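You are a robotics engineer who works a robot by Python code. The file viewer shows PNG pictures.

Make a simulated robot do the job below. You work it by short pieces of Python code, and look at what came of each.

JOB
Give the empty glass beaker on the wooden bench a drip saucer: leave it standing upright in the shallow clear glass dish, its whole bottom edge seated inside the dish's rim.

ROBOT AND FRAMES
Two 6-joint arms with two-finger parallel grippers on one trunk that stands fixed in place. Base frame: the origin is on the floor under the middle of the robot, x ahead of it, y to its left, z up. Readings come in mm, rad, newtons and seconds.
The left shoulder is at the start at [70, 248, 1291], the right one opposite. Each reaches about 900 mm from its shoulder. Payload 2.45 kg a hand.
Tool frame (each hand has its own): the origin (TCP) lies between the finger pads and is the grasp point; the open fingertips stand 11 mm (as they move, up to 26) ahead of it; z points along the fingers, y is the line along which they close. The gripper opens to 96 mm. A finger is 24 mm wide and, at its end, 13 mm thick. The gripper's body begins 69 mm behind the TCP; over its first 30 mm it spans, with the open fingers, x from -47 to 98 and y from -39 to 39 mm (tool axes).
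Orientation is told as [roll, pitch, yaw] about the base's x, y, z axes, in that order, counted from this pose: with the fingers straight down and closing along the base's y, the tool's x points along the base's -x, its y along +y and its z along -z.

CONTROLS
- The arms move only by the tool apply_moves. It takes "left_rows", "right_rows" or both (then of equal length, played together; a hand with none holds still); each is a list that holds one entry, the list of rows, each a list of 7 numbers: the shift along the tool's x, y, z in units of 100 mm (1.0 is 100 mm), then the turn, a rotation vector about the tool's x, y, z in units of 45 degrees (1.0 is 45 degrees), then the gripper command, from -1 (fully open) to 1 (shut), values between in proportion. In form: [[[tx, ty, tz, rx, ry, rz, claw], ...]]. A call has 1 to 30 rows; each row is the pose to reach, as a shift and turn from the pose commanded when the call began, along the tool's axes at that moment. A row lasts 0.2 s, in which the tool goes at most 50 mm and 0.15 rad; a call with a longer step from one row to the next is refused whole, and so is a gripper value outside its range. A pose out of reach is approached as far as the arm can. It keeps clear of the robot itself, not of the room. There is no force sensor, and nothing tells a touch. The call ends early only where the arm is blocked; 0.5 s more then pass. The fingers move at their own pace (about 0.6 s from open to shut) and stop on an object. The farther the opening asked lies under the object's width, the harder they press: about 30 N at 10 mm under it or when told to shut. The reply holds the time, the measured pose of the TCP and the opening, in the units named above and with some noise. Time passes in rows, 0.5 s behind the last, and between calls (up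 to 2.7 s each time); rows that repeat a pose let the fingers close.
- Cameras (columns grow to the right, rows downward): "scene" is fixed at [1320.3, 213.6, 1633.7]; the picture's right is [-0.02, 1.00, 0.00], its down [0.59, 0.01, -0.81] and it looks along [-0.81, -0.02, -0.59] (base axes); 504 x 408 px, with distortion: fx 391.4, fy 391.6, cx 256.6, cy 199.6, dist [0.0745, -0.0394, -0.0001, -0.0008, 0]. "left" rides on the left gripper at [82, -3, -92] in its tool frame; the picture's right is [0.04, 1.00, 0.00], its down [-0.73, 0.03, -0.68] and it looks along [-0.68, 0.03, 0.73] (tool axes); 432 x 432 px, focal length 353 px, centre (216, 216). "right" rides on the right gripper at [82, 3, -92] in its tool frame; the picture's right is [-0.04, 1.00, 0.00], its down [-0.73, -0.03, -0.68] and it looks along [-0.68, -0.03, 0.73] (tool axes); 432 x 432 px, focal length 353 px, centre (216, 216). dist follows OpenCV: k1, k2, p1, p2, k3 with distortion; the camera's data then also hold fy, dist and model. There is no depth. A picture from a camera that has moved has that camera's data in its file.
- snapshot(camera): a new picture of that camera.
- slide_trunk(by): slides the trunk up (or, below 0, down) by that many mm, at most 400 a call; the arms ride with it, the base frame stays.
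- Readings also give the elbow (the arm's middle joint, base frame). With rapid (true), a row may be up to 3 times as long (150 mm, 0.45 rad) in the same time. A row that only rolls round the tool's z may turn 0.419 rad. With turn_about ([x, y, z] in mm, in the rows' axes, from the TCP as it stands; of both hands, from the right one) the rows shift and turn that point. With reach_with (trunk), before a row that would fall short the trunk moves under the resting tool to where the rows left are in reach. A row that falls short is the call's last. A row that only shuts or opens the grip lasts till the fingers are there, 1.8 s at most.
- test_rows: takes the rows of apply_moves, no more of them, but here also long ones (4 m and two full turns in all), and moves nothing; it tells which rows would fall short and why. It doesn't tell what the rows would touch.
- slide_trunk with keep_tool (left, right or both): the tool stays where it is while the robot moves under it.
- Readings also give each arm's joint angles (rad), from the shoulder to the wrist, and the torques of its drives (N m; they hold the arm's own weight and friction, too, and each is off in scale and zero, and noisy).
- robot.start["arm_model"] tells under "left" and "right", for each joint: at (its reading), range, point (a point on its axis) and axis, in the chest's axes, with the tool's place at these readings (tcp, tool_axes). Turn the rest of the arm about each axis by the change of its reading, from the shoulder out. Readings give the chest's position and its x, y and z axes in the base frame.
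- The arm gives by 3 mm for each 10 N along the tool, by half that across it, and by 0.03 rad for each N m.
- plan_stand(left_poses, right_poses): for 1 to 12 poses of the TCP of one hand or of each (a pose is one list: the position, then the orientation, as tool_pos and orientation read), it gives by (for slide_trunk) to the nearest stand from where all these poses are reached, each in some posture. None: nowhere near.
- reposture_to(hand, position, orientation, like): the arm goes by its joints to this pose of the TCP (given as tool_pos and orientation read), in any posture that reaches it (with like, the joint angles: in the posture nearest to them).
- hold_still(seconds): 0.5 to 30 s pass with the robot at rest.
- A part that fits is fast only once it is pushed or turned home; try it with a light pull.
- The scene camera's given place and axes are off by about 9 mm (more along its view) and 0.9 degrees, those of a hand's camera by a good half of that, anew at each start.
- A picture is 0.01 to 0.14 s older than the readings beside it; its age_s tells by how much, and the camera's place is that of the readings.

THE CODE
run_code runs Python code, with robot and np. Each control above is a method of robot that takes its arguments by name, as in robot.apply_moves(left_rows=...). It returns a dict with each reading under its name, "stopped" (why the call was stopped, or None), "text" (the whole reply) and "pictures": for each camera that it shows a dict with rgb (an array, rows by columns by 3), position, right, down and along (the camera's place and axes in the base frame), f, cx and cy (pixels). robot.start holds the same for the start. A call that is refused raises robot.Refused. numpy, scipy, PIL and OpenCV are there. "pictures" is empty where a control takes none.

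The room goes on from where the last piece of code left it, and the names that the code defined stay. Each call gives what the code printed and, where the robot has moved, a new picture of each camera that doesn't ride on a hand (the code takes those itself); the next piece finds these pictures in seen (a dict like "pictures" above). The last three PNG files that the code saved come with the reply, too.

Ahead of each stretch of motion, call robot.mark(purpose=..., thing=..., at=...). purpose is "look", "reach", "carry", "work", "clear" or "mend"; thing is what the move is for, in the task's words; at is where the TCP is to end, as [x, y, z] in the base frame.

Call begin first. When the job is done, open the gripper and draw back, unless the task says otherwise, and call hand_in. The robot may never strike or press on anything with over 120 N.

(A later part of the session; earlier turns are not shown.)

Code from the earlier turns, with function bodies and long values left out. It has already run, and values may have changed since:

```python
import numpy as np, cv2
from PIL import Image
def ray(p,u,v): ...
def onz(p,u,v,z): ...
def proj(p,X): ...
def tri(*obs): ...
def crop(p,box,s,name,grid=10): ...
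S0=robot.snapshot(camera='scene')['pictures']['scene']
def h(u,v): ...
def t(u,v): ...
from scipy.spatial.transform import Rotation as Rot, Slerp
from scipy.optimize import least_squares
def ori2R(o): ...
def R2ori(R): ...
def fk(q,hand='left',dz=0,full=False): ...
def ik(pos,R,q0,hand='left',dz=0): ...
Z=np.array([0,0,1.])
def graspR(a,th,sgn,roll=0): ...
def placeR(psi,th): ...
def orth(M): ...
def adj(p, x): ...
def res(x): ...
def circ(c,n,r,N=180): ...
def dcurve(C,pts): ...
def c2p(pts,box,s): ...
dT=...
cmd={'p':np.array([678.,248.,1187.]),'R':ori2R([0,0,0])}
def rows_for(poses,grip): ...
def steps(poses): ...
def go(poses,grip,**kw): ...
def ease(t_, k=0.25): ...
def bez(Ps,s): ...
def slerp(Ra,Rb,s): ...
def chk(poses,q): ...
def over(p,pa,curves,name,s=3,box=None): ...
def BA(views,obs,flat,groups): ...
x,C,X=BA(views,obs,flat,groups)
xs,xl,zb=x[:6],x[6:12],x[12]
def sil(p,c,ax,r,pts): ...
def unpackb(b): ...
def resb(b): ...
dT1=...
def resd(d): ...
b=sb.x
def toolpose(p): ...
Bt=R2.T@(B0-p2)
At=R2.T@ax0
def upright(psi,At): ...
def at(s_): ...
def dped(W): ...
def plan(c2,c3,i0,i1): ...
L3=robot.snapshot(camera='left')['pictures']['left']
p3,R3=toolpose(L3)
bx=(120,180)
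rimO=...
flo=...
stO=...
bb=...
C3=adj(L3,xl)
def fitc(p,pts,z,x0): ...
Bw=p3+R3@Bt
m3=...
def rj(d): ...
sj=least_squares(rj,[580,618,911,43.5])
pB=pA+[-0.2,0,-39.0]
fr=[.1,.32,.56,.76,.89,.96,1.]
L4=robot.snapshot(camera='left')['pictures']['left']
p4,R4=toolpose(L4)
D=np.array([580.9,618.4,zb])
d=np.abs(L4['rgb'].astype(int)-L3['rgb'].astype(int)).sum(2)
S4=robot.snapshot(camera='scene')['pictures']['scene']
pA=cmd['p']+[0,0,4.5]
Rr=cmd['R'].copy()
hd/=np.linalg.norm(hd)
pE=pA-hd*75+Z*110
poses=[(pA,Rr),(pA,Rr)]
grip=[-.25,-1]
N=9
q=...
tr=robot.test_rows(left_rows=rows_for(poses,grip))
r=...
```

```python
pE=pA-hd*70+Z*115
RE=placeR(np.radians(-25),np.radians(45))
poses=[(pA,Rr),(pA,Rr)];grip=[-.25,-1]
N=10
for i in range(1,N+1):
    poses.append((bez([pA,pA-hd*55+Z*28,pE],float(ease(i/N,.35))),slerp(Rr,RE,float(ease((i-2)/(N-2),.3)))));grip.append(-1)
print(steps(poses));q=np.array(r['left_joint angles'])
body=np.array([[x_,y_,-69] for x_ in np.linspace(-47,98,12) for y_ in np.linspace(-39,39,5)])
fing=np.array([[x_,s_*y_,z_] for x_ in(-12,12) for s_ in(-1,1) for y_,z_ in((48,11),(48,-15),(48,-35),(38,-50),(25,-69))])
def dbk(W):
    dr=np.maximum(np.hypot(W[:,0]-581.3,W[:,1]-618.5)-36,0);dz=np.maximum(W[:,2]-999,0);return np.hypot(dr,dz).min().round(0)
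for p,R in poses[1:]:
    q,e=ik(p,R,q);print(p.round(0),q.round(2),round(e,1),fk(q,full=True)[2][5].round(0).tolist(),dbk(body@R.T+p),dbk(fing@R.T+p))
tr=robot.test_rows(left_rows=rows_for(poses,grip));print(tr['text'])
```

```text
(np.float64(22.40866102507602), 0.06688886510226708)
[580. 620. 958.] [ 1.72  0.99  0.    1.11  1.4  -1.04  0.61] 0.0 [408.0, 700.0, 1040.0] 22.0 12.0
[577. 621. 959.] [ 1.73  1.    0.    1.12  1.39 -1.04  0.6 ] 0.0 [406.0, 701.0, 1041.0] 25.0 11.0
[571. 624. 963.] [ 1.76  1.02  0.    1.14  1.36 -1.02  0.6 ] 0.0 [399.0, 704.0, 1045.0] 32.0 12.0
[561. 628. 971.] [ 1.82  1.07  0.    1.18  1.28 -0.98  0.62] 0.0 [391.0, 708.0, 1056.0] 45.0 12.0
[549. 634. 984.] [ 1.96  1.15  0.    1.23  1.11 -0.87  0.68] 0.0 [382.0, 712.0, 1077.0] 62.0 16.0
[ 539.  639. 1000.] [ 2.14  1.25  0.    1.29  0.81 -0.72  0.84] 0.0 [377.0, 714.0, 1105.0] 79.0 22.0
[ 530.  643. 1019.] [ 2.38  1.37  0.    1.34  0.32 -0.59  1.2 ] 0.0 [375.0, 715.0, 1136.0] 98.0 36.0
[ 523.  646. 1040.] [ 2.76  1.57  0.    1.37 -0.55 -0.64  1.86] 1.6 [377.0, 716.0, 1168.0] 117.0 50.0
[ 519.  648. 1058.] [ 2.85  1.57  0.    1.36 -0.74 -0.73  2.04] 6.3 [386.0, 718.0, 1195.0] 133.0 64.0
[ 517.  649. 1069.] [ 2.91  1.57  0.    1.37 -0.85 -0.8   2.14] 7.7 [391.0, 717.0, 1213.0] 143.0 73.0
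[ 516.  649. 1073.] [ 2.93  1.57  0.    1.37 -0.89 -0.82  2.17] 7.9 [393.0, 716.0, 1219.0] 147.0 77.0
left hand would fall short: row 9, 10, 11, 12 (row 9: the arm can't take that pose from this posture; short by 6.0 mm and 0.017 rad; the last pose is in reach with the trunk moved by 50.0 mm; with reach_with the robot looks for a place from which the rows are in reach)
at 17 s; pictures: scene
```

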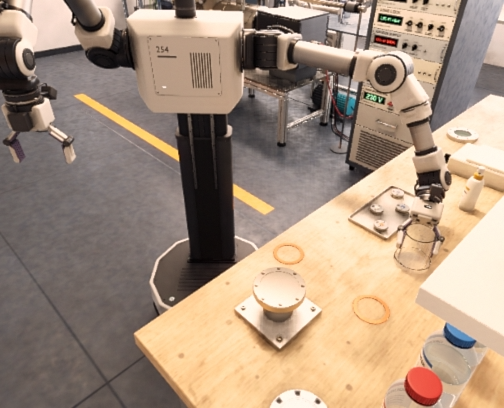

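```python
def retreat(pE,psi,th,N=10):
    RE=placeR(np.radians(psi),np.radians(th));ps=[(pA,Rr),(pA,Rr)]
    for i in range(1,N+1):
        ps.append((bez([pA,pA-hd*50+Z*22,pA-hd*65+Z*55,pE],float(ease(i/N,.35))),slerp(Rr,RE,float(ease((i-3)/(N-3),.3)))))
    return ps
for args in (([515,610,1060],-15,35),([520,600,1065],-15,40),([520,615,1055],-15,30),([525,590,1070],-20,30),([530,620,1060],-15,40)):
    ps=retreat(np.array(args[0],float),*args[1:]);q=np.array(r['left_joint angles']);Q=[];E=[];cl=[]
    for p,R in ps:
        q,e=ik(p,R,q);Q.append(q);E.append(e);cl.append(dbk(np.r_[body,fing]@R.T+p))
    Q=np.array(Q);print(args,np.round(steps(ps),2),round(max(E),1),Q[-1].round(2),np.abs(np.diff(Q,axis=0)).max(0).round(2),np.array(cl))
```

```text
([515, 610, 1060], -15, 35) [19.78  0.05] 36.4 [ 2.8   1.57  0.    1.51 -0.77 -0.48  2.21] [0.45 0.29 0.   0.1  0.86 0.27 0.6 ] [12. 12. 11. 11. 13. 19. 24. 33. 37. 44. 51. 53.]
([520, 600, 1065], -15, 40) [21.51  0.07] 29.2 [ 2.88  1.57  0.    1.58 -1.13 -0.56  2.58] [0.45 0.28 0.   0.1  0.96 0.26 0.7 ] [12. 12. 11. 11. 13. 18. 22. 30. 34. 43. 51. 53.]
([520, 615, 1055], -15, 30) [18.74  0.04] 32.4 [ 2.71  1.57  0.    1.49 -0.31 -0.4   1.76] [0.3  0.19 0.   0.09 0.48 0.23 0.39] [12. 12. 11. 11. 13. 19. 24. 33. 36. 41. 46. 48.]
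([525, 590, 1070], -20, 30) [23.46  0.03] 30.3 [ 2.77  1.57  0.    1.53 -0.45 -0.46  1.87] [0.3  0.18 0.   0.09 0.54 0.22 0.44] [12. 12. 11. 11. 14. 18. 21. 25. 30. 42. 52. 55.]
([530, 620, 1060], -15, 40) [18.66  0.07] 17.8 [ 2.85  1.57  0.    1.52 -1.03 -0.54  2.46] [0.31 0.18 0.   0.09 0.72 0.24 0.63] [12. 12. 11. 11. 13. 19. 24. 33. 37. 44. 49. 51.]
at 17 s; pictures: none, as the robot has not moved
```

```python
def retreat(pE,psi,th,N=10):
    RE=placeR(np.radians(psi),np.radians(th));ps=[(pA,Rr),(pA,Rr)]
    for i in range(1,N+1):
        ps.append((bez([pA,pA-hd*30+Z*20,pA-hd*38+Z*65,pE],float(ease(i/N,.35))),slerp(Rr,RE,float(ease((i-2)/(N-2),.3)))))
    return ps
for args in ((pA-hd*30+Z*120,-25,45),(pA-hd*25+Z*115,-25,35),(pA-hd*20+Z*115,-25,30),(pA-hd*20+Z*120,-25,40)):
    ps=retreat(np.array(args[0],float),*args[1:]);q=np.array(r['left_joint angles']);Q=[];E=[];cl=[]
    for p,R in ps:
        q,e=ik(p,R,q);Q.append(q);E.append(e);cl.append(dbk(np.r_[body,fing]@R.T+p))
    Q=np.array(Q);print(args,np.round(steps(ps),2),round(max(E),1),Q[-1].round(2),np.abs(np.diff(Q,axis=0)).max(0).round(2),np.array(cl))
    print(robot.test_rows(left_rows=rows_for(ps,-1))['text'])
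```

```text
(array([ 552.37313167,  632.61111189, 1077.58011153]), -25, 45) [21.56  0.07] 0.0 [ 2.58  1.29  0.    1.38 -0.3  -0.58  1.86] [0.17 0.07 0.   0.05 0.4  0.14 0.34] [12. 12. 11. 12. 12. 13. 17. 23. 38. 53. 63. 66.]
every row is in reach
(array([ 556.90567606,  630.50017812, 1072.58011153]), -25, 35) [20.38  0.04] 0.0 [ 2.54  1.34  0.    1.38  0.05 -0.55  1.51] [0.15 0.07 0.   0.05 0.29 0.11 0.23] [12. 12. 11. 12. 12. 13. 17. 21. 35. 48. 57. 60.]
every row is in reach
(array([ 561.43822044,  628.38924434, 1072.58011153]), -25, 30) [2.045e+01 2.000e-02] 0.0 [ 2.48  1.33  0.    1.36  0.31 -0.58  1.27] [0.14 0.06 0.   0.05 0.22 0.1  0.16] [12. 12. 11. 12. 12. 13. 18. 21. 34. 48. 57. 60.]
every row is in reach
(array([ 561.43822044,  628.38924434, 1077.58011153]), -25, 40) [21.63  0.05] 0.0 [ 2.53  1.28  0.    1.37 -0.06 -0.55  1.65] [0.16 0.07 0.   0.05 0.33 0.13 0.27] [12. 12. 11. 12. 11. 13. 17. 22. 36. 51. 61. 64.]
every row is in reach
at 17 s; pictures: scene
```

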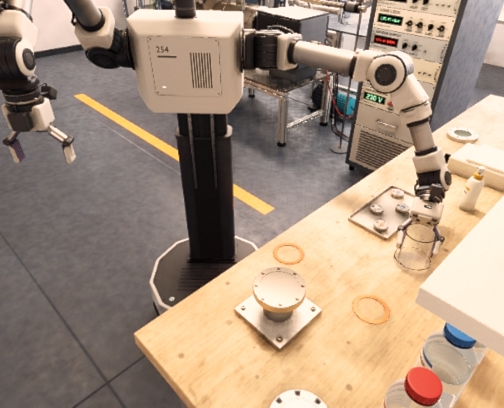

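```python
pE=pA-hd*20+Z*130
poses=retreat(pE,-25,38,11);grip=[-.25]+[-1]*(len(poses)-1)
tr=robot.test_rows(left_rows=rows_for(poses,grip));print(tr['text'])
if 'every row is in reach' in tr['text']:
    robot.mark(purpose='clear',thing='empty glass beaker',at=[float(v) for v in pE])
    r=go(poses,grip)
    L5=robot.snapshot(camera='left')['pictures']['left']
    crop(L5,(0,0,432,432),3,'a.png',20)
    S5=robot.snapshot(camera='scene')['pictures']['scene']
    crop(S5,(380,190,470,285),12,'b.png')
```

```text
every row is in reach
stopped None pos [ 562.6  627.9 1087.7] err [ 1.2 -0.5  0.1] rot err deg [-0.16 -0.33 -0.01] gap 96.1
[2.637, 1.349, 0.0, 1.403, -0.206, -0.553, 1.744] [9.02, -20.26, 1.14, -2.7, 0.74, 0.07, 0.02] [4.4, 2.9, 1290.5] []
at 21 s; pictures: scene, a.png, b.png
```

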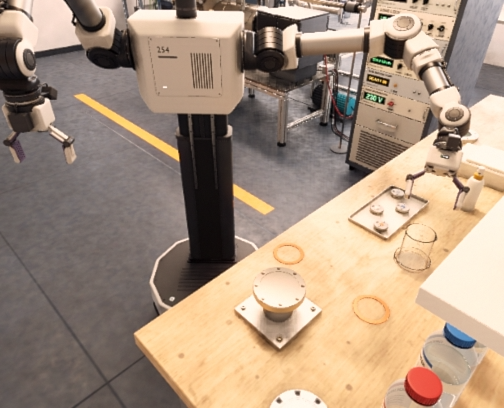

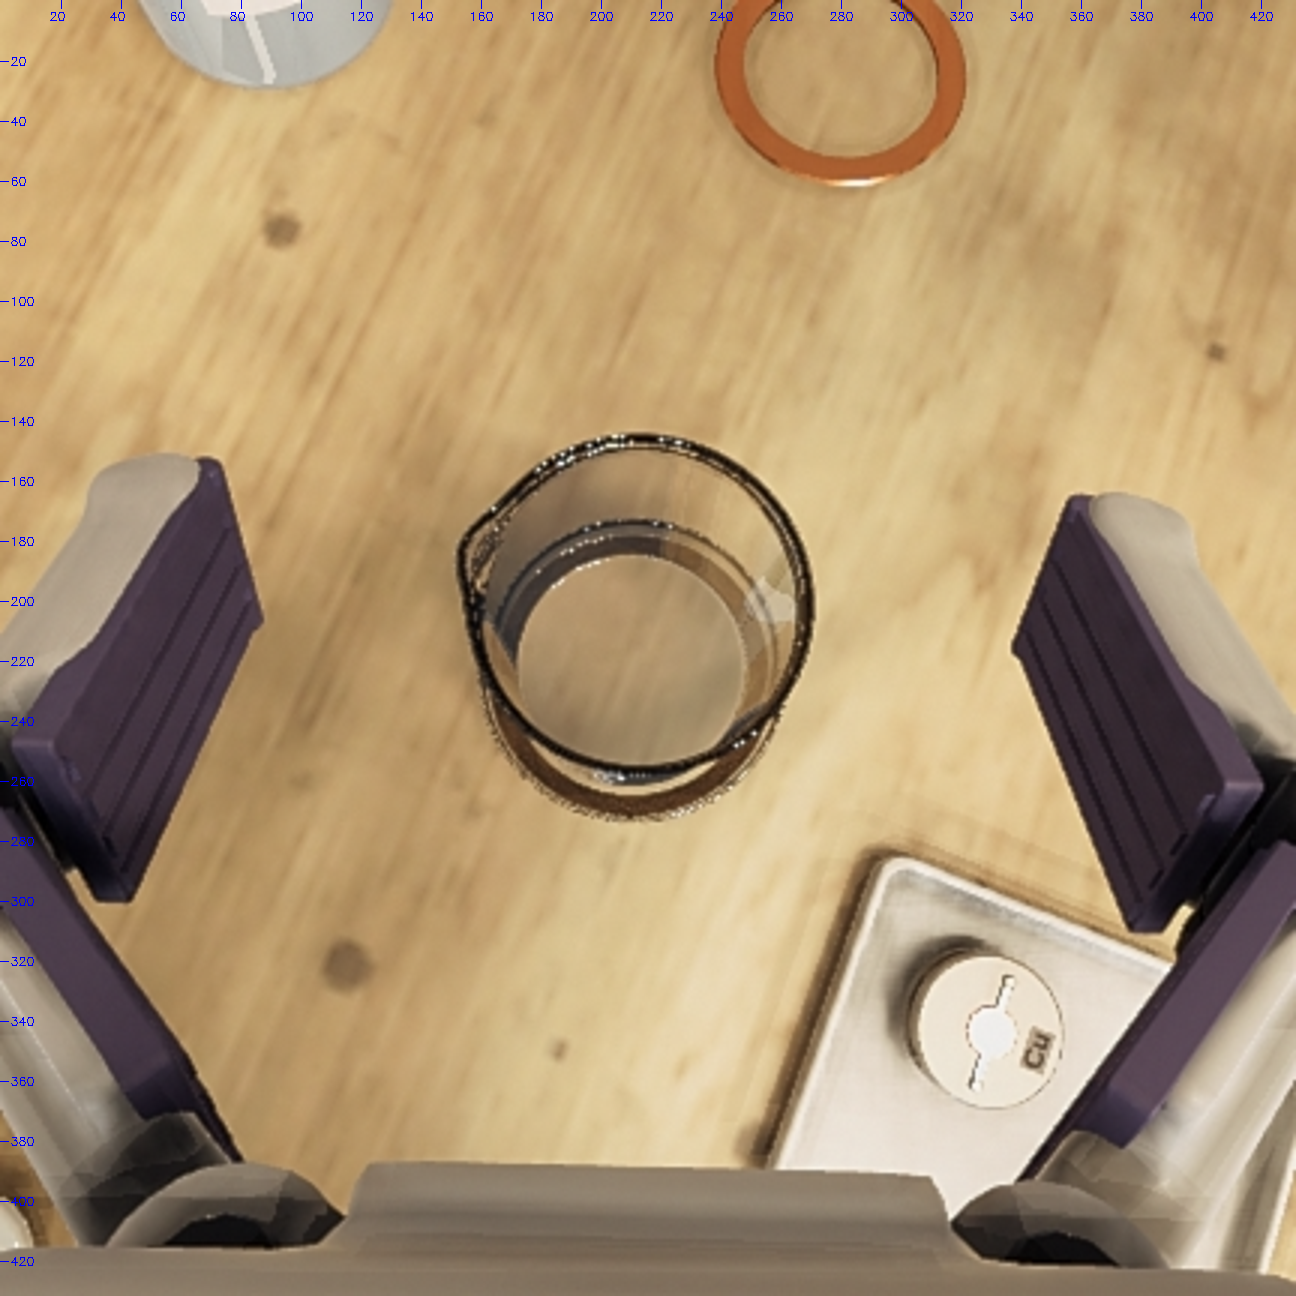

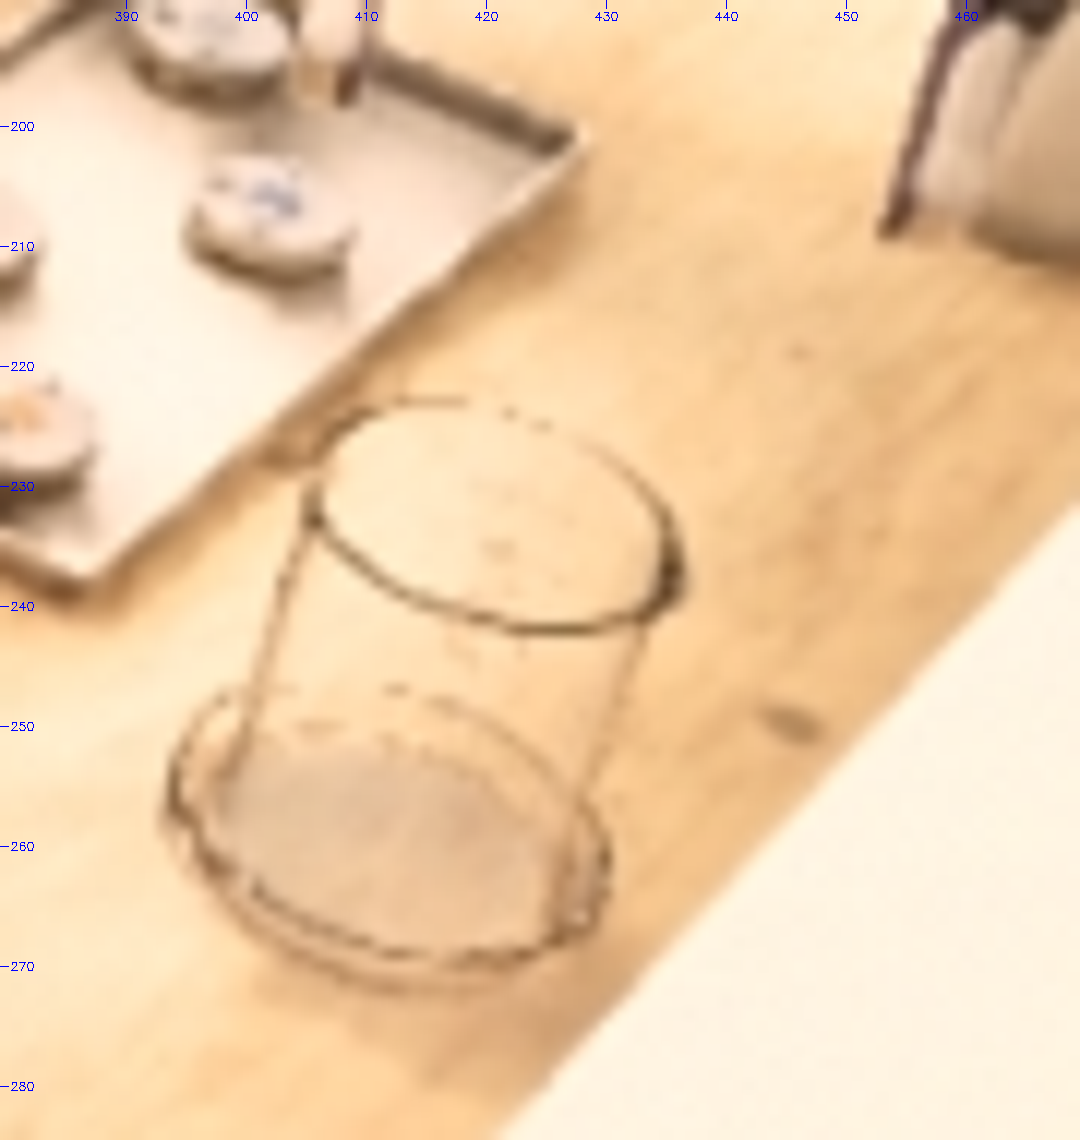

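```python
C5=adj(L5,xl);CS=adj(S5,xs)
m5=c2p([(640,440),(720,458),(780,510),(810,590),(798,670),(750,735),(690,766),(630,772),(560,752),(505,705),(478,645),(545,468)],(0,0),3)
mS=c2p([(312,505),(335,440),(370,412),(440,401),(545,425),(630,475),(655,610),(560,629),(470,620),(380,580)],(380,190),12)
r5=c2p([(635,521),(560,540),(505,595),(710,540),(765,600),(635,820),(560,800),(510,755),(710,800),(765,740)],(0,0),3)
rS=c2p([(175,780),(215,703),(285,690),(400,690),(470,707),(560,775),(605,850),(585,930),(470,965),(380,953),(250,888)],(380,190),12)
f5=c2p([(630,555),(560,578),(525,625),(518,670),(700,580),(738,625),(746,680)],(0,0),3)
fS=c2p([(232,790),(270,757),(340,744),(420,755),(500,800),(548,860)],(380,190),12)
for nm,A_,B_,x0 in (('mouth',m5,mS,[581,618,996,34]),('dish rim',r5,rS,[581,618,911,43]),('beaker floor',f5,fS,[581,618,904,32])):
    s=least_squares(lambda d:np.r_[dcurve(proj(C5,circ(d[:3],Z,d[3])),A_),dcurve(proj(CS,circ(d[:3],Z,d[3])),B_)],x0);print(nm,s.x.round(1),np.abs(s.fun).max().round(1))
crop(L5,(140,130,285,290),8,'a.png',0)
Image.fromarray(np.hstack([S0['rgb'],S5['rgb']])).resize((1764,714),Image.LANCZOS).save('b.png')
```

```text
mouth [582.4 618.5 997.3  34.4] 0.8
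dish rim [581.6 618.5 911.6  42.5] 0.8
beaker floor [583.1 618.5 903.5  33.2] 0.6
at 21 s; pictures: a.png, b.png
```

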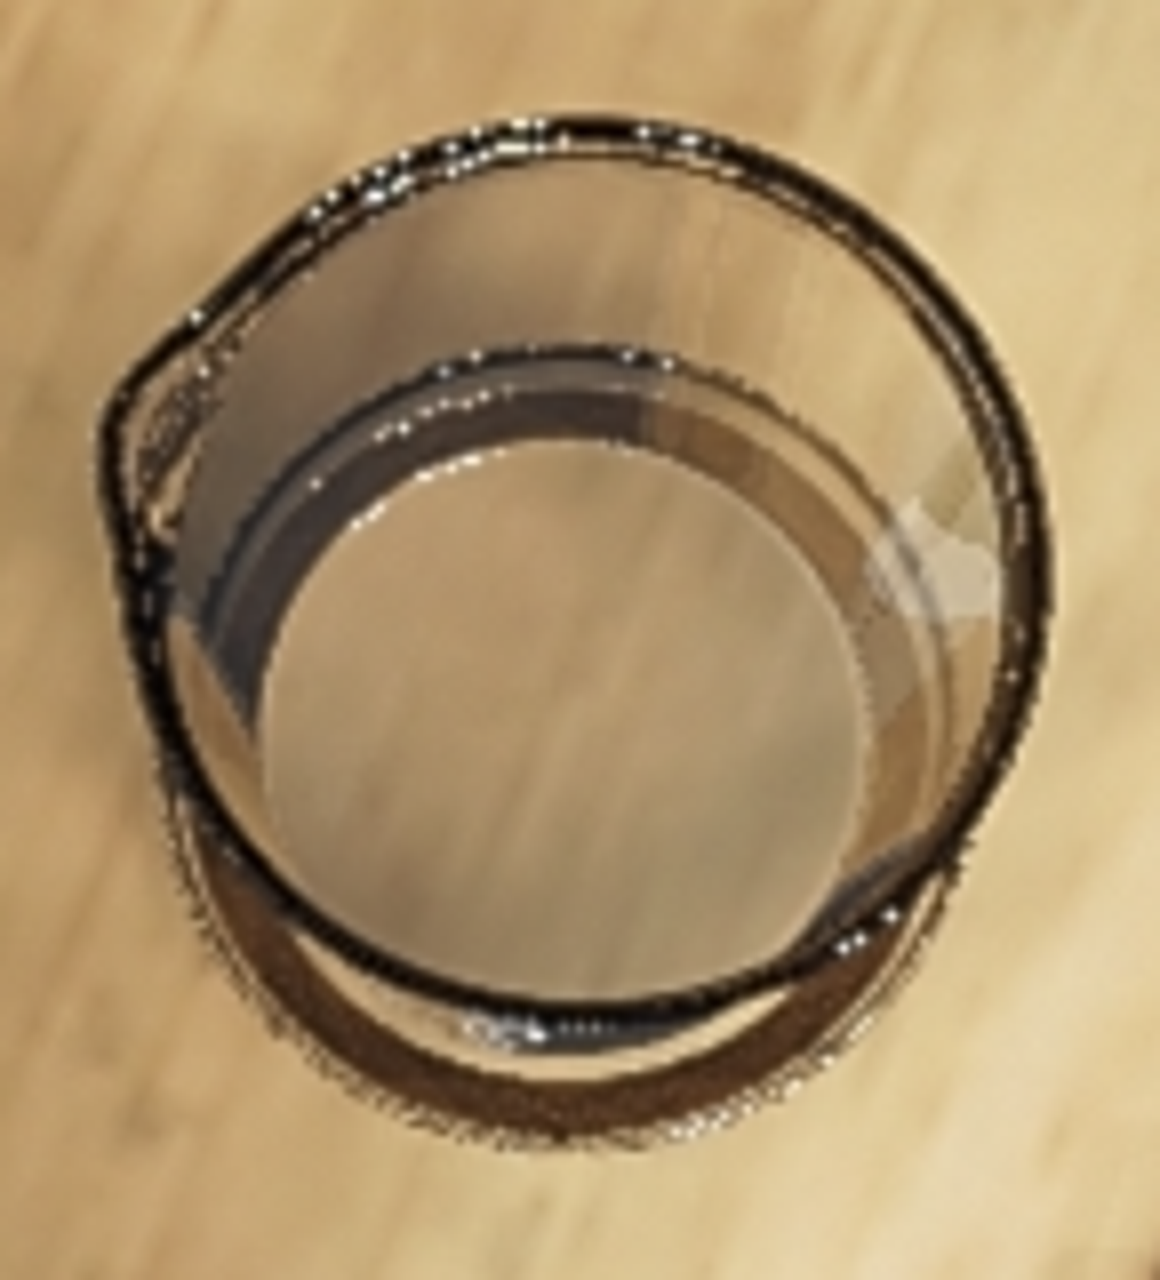

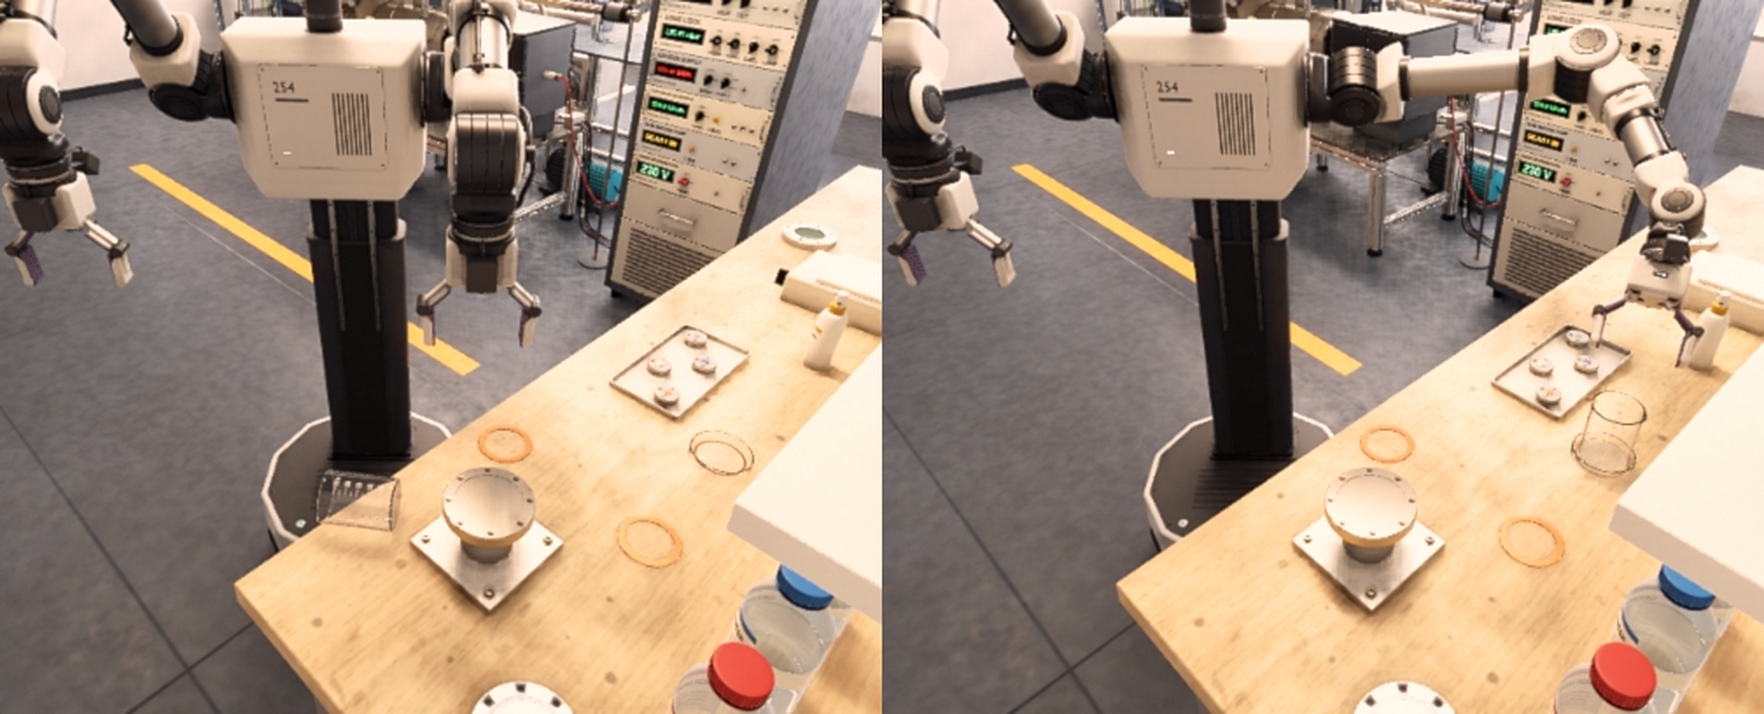

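Request:
hand_in()

```text
Handed in.
```

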